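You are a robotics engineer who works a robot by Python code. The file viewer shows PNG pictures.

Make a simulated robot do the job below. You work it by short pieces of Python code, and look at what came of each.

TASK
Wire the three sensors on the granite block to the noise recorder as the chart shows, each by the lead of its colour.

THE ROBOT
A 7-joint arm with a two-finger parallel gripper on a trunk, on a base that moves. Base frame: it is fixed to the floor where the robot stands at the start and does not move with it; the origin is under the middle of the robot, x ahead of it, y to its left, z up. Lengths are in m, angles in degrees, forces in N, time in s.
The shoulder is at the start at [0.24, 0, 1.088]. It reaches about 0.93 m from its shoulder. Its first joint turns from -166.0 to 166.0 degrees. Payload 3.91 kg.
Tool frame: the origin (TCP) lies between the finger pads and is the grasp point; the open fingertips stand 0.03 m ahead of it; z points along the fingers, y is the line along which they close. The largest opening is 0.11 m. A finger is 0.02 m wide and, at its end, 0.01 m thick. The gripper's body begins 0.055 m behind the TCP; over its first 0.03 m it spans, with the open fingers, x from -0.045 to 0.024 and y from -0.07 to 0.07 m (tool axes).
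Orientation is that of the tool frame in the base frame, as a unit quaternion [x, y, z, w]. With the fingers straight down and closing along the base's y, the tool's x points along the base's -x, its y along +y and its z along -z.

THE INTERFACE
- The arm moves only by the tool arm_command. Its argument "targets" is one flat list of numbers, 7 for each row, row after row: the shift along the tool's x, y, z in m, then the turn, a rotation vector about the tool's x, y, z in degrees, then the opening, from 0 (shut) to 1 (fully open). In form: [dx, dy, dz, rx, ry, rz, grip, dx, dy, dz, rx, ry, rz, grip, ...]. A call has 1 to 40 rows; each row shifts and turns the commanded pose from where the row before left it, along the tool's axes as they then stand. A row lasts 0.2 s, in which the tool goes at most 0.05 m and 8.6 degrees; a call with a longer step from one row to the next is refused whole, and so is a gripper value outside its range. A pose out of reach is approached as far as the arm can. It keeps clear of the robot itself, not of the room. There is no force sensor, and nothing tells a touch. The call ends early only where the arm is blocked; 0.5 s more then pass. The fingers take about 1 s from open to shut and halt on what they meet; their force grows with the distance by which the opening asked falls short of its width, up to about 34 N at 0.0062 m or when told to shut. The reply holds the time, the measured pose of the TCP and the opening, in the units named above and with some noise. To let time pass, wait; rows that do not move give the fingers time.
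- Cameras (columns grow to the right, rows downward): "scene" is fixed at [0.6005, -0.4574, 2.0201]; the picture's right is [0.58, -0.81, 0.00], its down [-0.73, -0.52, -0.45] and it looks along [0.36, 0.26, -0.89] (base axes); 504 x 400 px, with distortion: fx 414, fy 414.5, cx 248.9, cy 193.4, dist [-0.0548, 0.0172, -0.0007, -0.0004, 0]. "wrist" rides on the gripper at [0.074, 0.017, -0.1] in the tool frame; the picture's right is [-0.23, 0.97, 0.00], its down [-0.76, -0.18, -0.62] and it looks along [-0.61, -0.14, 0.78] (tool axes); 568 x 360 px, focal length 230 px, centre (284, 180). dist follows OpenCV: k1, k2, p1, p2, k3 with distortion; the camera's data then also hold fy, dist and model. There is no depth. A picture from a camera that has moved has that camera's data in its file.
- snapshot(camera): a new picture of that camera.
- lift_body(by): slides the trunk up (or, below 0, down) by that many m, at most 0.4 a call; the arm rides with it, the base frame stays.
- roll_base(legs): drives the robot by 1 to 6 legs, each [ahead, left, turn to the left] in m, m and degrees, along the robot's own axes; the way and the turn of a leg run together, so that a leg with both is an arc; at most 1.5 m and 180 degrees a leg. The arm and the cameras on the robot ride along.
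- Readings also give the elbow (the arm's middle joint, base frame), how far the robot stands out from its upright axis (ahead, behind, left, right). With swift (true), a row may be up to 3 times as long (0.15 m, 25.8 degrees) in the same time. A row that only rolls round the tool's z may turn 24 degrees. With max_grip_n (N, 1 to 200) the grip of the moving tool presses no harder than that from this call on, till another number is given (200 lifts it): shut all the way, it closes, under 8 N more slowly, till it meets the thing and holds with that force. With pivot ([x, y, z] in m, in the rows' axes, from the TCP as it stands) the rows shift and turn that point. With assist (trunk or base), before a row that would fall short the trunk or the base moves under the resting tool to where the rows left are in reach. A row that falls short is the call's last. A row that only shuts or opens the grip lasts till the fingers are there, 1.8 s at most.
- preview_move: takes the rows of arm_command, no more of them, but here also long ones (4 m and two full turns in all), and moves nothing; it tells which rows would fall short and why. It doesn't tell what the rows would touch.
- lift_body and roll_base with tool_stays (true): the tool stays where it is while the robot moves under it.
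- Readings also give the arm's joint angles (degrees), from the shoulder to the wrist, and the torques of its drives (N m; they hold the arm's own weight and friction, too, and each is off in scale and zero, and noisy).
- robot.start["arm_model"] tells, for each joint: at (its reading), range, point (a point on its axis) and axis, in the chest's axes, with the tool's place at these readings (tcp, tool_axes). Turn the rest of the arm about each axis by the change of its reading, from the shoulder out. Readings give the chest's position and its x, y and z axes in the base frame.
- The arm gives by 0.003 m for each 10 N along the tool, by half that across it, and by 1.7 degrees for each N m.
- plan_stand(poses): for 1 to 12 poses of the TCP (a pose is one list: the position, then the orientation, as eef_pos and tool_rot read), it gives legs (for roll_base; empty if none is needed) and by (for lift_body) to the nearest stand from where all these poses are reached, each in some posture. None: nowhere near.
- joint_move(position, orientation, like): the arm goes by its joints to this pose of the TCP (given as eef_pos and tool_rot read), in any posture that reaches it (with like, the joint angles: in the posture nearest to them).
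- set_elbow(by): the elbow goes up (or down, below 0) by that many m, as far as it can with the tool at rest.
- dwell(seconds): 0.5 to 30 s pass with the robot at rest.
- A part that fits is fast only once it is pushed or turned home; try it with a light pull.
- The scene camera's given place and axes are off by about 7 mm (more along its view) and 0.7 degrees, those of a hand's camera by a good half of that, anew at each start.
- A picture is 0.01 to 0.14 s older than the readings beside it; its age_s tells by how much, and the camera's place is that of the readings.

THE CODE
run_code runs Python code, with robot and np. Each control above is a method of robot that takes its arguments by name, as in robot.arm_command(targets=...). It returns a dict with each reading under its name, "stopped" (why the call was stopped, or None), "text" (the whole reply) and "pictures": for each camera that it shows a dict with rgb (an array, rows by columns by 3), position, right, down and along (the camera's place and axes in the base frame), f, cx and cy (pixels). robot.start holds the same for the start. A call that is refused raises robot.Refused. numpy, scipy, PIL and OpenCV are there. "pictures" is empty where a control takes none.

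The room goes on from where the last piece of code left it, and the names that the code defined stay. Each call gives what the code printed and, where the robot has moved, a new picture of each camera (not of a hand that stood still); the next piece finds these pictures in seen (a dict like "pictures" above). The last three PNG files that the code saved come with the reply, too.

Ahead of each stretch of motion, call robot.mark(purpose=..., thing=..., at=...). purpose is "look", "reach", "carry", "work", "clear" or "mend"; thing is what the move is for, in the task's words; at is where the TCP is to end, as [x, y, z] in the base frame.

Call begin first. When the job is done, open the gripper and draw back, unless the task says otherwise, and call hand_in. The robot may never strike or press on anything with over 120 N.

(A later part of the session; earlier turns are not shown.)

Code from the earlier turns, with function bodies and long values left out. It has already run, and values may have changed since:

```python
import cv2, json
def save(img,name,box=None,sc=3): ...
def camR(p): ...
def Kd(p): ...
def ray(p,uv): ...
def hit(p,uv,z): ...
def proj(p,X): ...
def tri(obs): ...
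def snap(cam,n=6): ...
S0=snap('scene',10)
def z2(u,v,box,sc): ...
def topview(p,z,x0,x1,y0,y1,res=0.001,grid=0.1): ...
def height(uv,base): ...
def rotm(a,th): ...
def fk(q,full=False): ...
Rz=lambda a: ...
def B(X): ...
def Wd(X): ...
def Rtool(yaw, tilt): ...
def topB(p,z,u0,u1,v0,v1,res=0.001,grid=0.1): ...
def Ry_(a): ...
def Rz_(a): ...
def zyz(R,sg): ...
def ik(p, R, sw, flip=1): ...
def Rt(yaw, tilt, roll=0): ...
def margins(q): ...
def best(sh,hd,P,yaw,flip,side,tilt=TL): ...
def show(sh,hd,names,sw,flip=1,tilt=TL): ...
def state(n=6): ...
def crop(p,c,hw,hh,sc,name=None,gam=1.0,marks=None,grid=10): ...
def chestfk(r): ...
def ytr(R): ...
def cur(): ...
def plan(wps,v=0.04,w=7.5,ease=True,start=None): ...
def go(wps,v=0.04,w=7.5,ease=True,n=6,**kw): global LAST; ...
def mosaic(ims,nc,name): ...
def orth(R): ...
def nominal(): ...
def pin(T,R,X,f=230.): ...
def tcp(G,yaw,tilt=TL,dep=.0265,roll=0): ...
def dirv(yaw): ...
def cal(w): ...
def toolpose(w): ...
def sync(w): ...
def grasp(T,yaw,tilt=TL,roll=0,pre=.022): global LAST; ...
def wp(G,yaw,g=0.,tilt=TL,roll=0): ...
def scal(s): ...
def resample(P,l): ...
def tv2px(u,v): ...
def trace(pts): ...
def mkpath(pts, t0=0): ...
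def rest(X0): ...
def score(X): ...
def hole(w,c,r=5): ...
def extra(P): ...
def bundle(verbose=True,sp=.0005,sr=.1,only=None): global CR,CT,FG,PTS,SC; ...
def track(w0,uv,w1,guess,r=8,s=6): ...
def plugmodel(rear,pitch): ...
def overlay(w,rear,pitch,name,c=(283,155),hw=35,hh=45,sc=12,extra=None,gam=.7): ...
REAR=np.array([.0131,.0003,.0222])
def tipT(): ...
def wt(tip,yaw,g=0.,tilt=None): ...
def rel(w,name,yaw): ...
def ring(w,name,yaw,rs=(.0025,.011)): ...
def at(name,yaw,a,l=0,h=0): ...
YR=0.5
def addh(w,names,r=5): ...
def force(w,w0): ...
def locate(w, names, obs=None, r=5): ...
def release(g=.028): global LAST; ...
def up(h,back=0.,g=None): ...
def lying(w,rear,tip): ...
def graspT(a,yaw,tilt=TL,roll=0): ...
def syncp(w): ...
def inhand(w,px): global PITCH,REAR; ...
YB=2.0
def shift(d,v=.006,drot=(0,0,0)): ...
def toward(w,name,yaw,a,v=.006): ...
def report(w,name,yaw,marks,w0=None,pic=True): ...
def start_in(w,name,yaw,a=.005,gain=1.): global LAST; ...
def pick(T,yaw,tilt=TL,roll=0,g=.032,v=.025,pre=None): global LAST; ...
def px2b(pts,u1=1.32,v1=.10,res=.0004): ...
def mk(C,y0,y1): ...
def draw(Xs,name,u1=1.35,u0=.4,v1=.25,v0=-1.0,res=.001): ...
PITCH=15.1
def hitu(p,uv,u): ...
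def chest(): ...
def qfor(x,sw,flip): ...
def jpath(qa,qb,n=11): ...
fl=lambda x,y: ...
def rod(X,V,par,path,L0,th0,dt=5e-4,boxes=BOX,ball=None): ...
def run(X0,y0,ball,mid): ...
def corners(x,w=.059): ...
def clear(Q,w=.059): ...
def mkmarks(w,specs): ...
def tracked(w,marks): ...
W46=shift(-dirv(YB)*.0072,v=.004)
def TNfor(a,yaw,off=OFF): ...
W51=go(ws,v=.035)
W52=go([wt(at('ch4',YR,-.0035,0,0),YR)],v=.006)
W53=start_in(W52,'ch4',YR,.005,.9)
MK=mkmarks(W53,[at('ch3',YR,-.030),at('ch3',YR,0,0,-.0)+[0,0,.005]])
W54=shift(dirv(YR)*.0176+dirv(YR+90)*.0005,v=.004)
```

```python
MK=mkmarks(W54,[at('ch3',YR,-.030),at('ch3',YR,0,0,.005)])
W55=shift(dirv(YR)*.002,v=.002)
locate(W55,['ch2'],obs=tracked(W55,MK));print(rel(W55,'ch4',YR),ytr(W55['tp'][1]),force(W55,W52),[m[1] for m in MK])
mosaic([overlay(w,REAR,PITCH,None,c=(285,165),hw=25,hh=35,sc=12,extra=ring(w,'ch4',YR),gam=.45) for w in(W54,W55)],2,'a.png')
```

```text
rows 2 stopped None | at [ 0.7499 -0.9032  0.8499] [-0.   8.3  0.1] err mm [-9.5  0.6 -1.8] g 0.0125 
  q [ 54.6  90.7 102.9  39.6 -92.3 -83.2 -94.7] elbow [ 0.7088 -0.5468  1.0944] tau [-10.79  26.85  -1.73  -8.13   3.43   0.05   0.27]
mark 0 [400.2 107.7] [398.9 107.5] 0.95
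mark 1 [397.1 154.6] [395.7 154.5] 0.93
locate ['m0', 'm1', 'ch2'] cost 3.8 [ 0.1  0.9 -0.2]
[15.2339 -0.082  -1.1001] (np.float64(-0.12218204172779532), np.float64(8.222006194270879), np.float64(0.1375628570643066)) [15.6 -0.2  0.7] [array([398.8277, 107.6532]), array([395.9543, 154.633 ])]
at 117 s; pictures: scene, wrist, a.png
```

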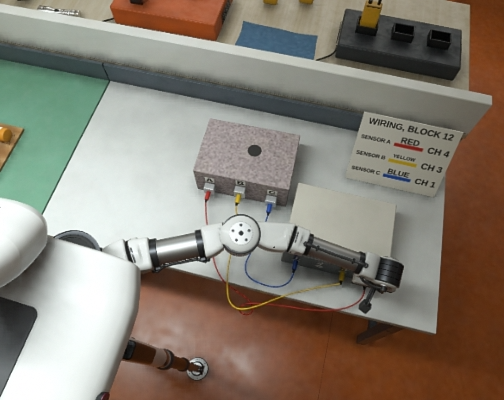

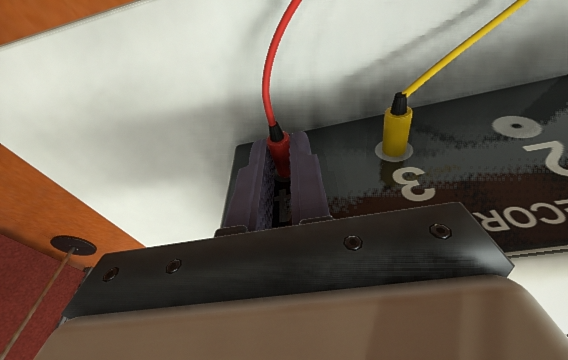

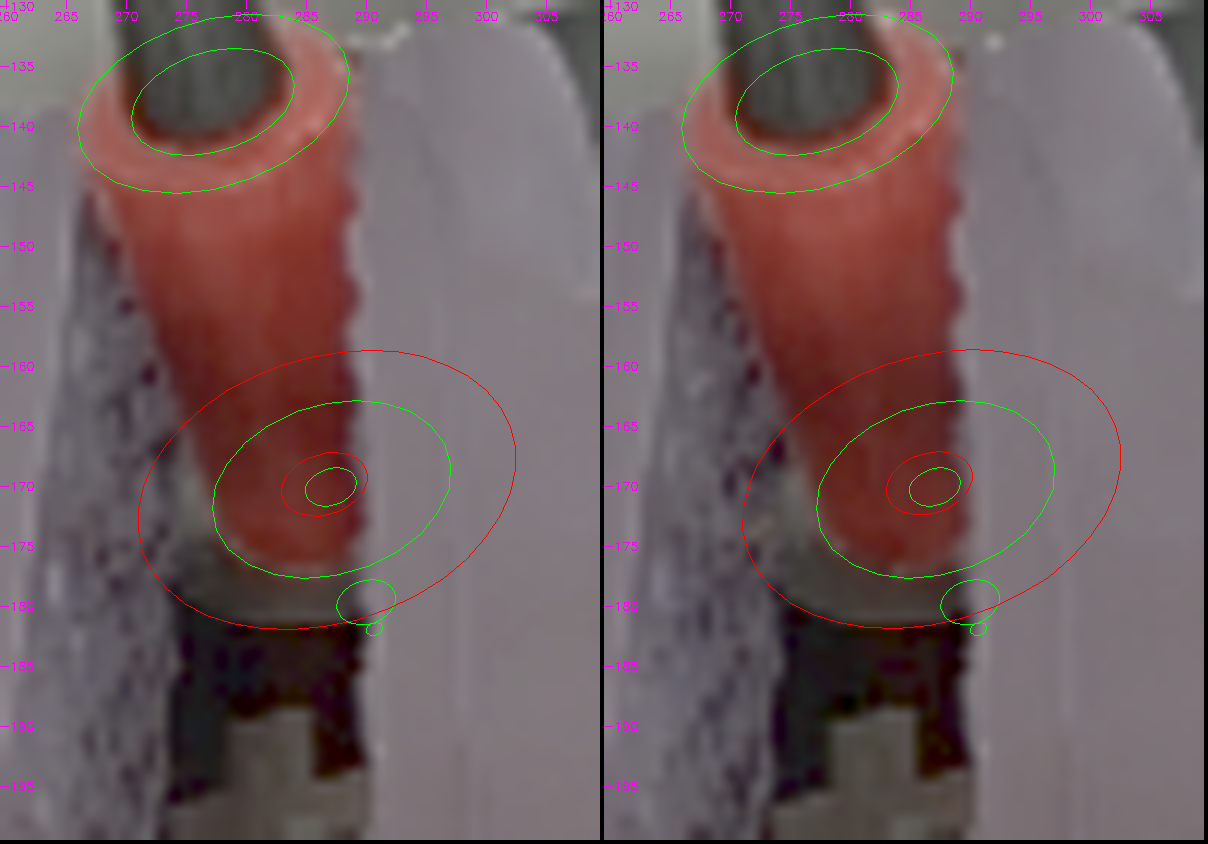

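```python
MK=mkmarks(W55,[at('ch3',YR,-.030),at('ch3',YR,0,0,.005)])
W56=shift(-dirv(YR)*.0092,v=.004)
locate(W56,['ch2'],obs=tracked(W56,MK));e=rel(W56,'ch4',YR);print(e,force(W56,W52))
assert e[0]>14.3
sync(W56)
end=wp([.655,-.74,.975],8,.11,tilt=22)
ws=[up(.035,.002,g=.028),wp([.715,-.86,.925],2,.06,tilt=13),end]
Q=plan(ws,v=.01,w=3)[3];print(clear(Q),min(margins(qfor(x,72,-1)) for x in Q))
robot.mark(purpose='clear',thing='red lead',at=list(map(float,Wd(end[:3]))))
release()
W57=go(ws,v=.04)
save(W57['rgb'][::-1,::-1],'a.png',None,2.5)
S2=snap('scene',10);save(S2['rgb'],'b.png',(180,160,410,335),6)
```

```text
rows 4 stopped None | at [ 0.7495 -0.903   0.8495] [ 0.1  9.1 -0.1] err mm [-0.7  0.9 -2.2] g 0.0125 
  q [ 54.1  90.9 102.9  41.2 -91.3 -82.9 -96.2] elbow [ 0.7151 -0.5447  1.0929] tau [-0.82 23.72 -3.86 -2.02 -0.03 -0.86 -0.01]
mark 0 [400.2 107.4] [399.7 108.6] 0.94
mark 1 [396.6 154.1] [396.4 155.3] 0.96
locate ['m0', 'm1', 'ch2'] cost 2.8 [-0.4  0.3 -0.7]
[15.302  -0.1673 -0.9645] [-0.3  4.8  1. ]
{'block': np.float64(269.7), 'rec': np.float64(4.0), 'upst': np.float64(515.7), 'part': np.float64(549.8)} 13.88185757853401
opened 0.0277
rows 8 stopped None | at [ 0.6475 -0.7432  1.0008] [ 8.2 22.1  0.2] err mm [ 2.3 -1.8  1.2] g 0.1099 
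  q [  36.9  113.    96.    95.7  -98.   -99.  -138.1] elbow [ 0.7748 -0.46    1.2249] tau [-0.07 16.79 -7.26 -3.36  0.09 -0.58  0.16]
at 121 s; pictures: scene, wrist, a.png, b.png
```

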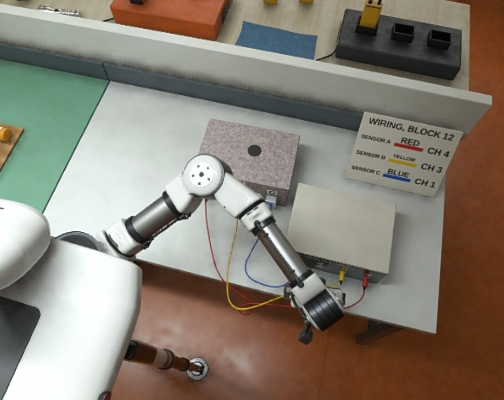

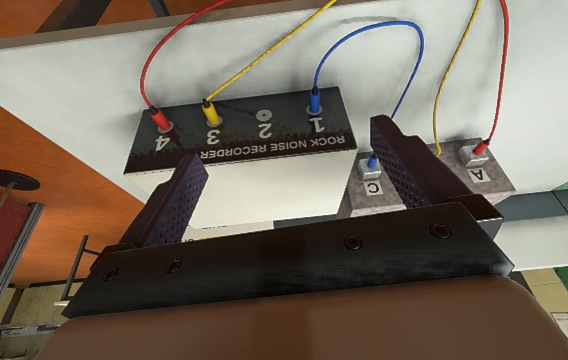

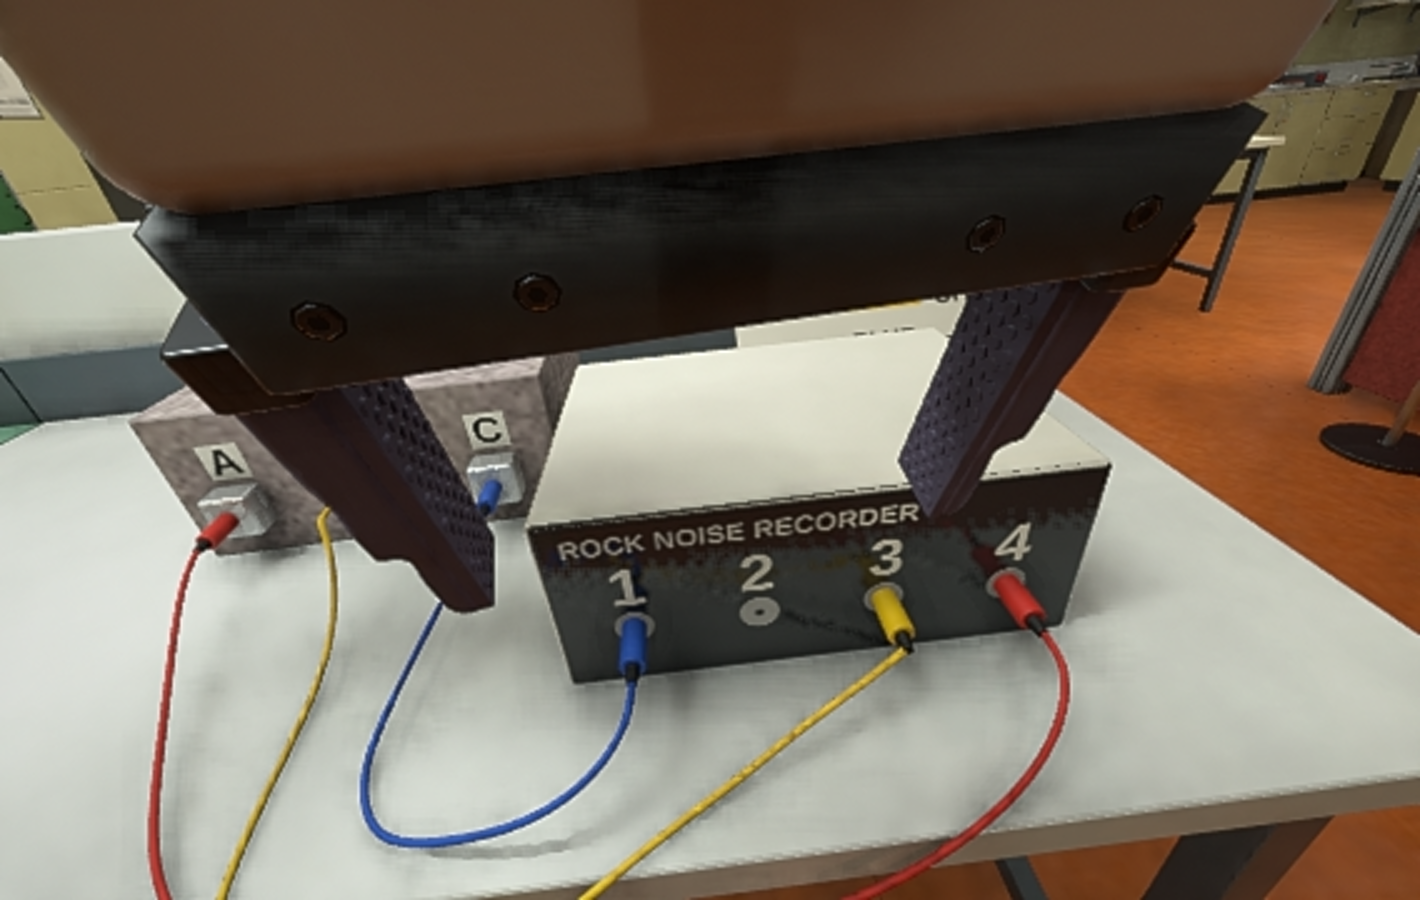

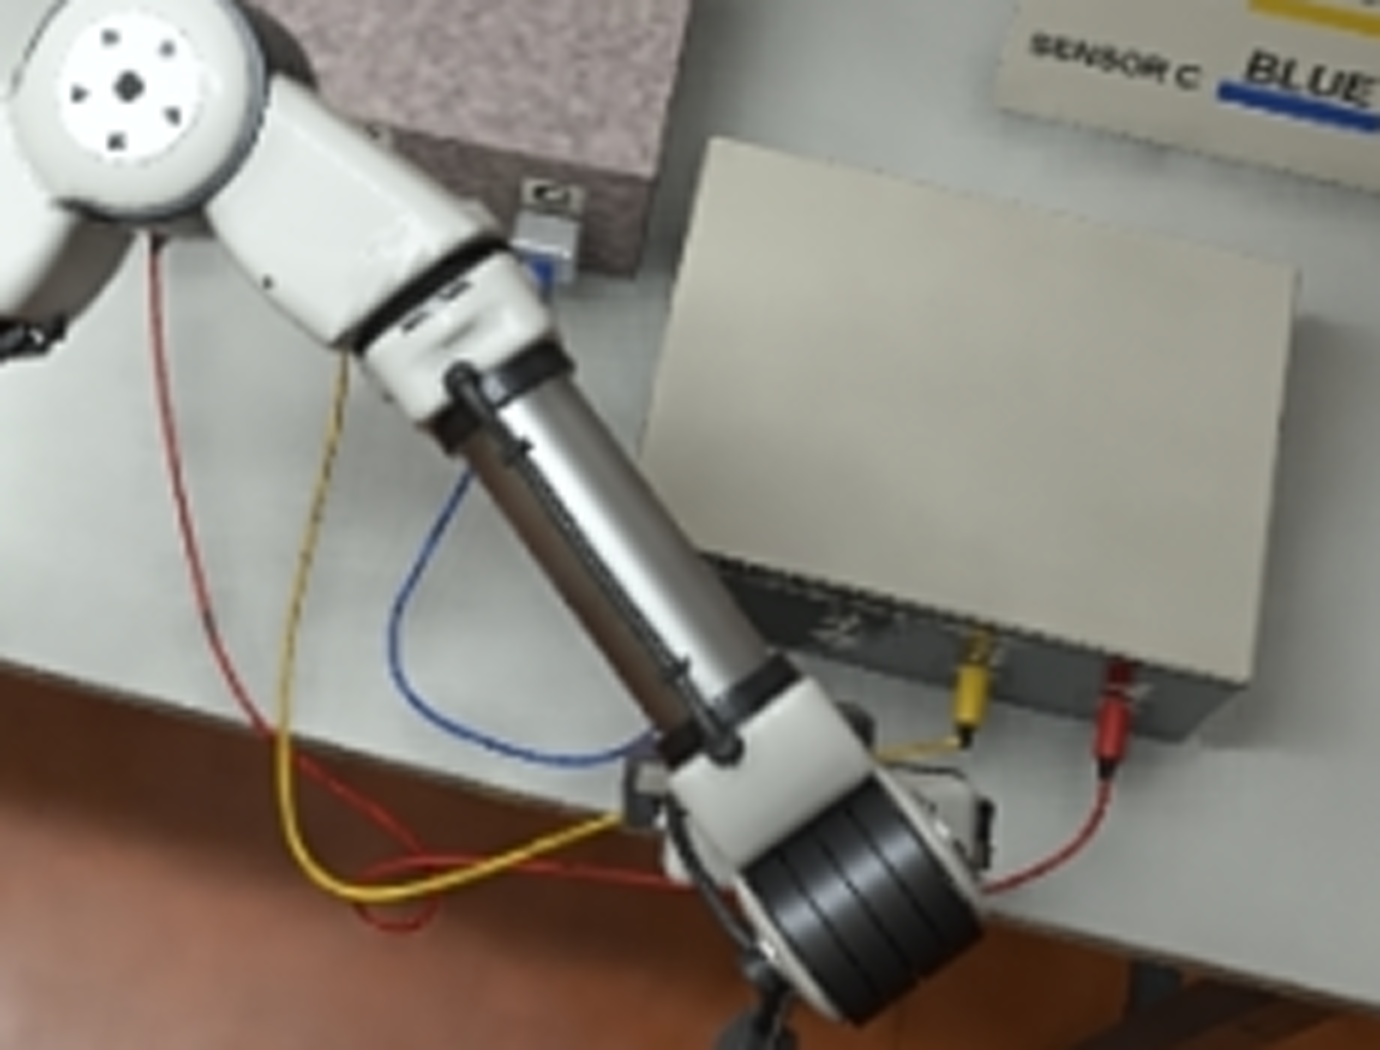

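```python
locate(W57,['ch2'],r=3)
def seat(w,k,yaw,hw=18,sc=12):
    c=cal(w);uv=proj(c,Wd(at(k,yaw,-.016)))[0];x0,y0=int(round(uv[0]))-hw,int(round(uv[1]))-hw;im=crop(w,uv,hw,hw,sc,gam=.7)
    a=np.linspace(0,2*np.pi,30)[:,None]
    for s,r in[(0,.007),(-.0275,.007),(-.0375,.0027)]:
        P=Wd(at(k,yaw,s)+r*(np.cos(a)*dirv(yaw+90)+np.sin(a)*[0,0,1]));cv2.polylines(im,[np.round((proj(c,P)-[x0,y0]+.5)*sc-.5).astype(np.int32)],False,(0,255,0),1)
    cv2.putText(im,k,(30,45),0,.8,(255,255,255),2);return im
mosaic([seat(W57,'ch1',YR),seat(W57,'ch3',YR),seat(W57,'ch4',YR),seat(W57,'sA',YB),seat(W46,'sB',YB,36,6),seat(W57,'sC',YB)],3,'a.png')
for n,uv in dict(block=(255,151),recorder=(392,207),recorder2=(388,274),chart=(410,160)).items(): print(n,np.round(np.array(track(S0,uv,S2,uv,8,4)[0])-uv,2))
```

```text
locate ['ch2'] cost 0.0 [-0. -0. -0.]
block [0. 0.]
recorder [0.02 0.26]
recorder2 [-0.04 -0.05]
chart [0.02 0.  ]
at 121 s; pictures: a.png
```

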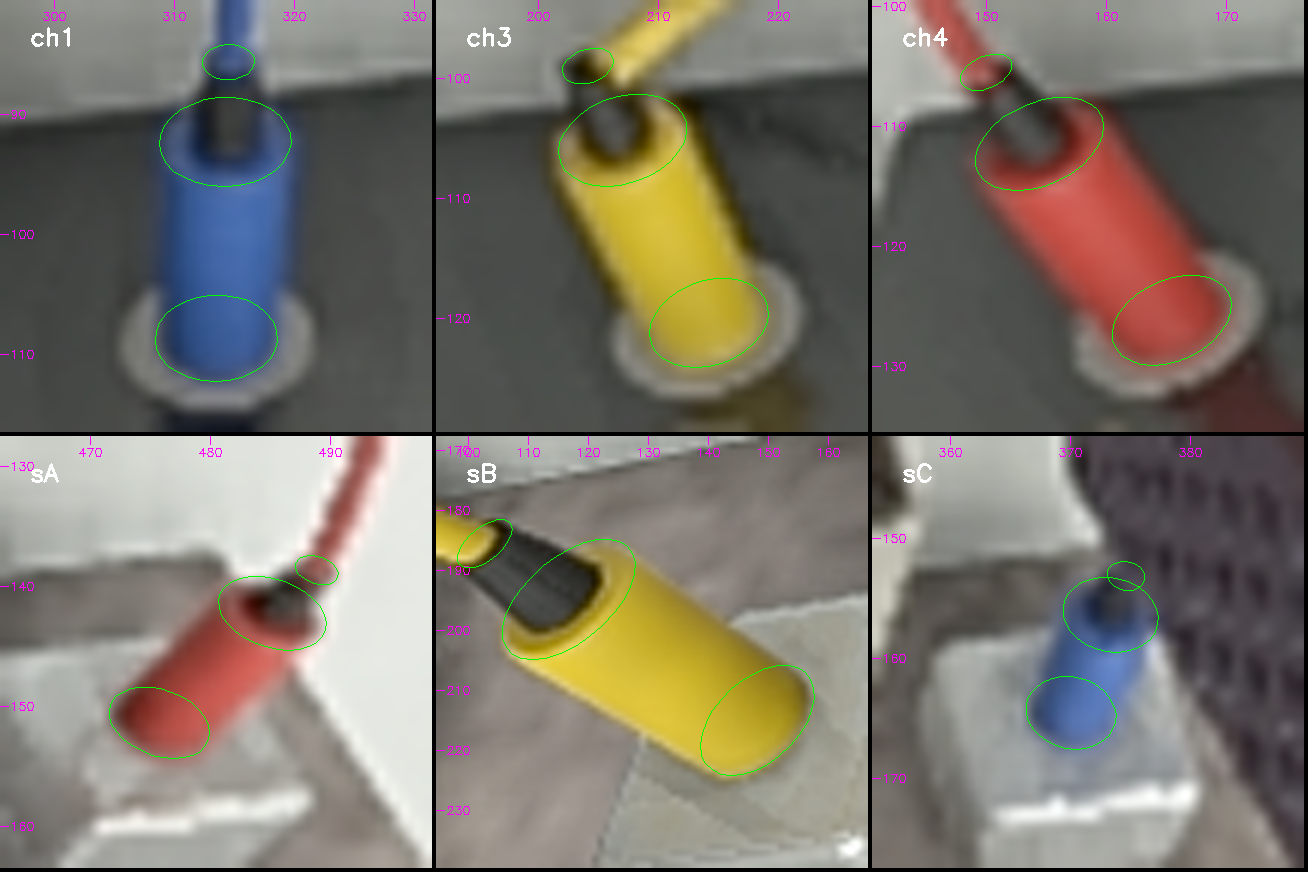

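Request:
hand_in()

```text
Handed in.
```

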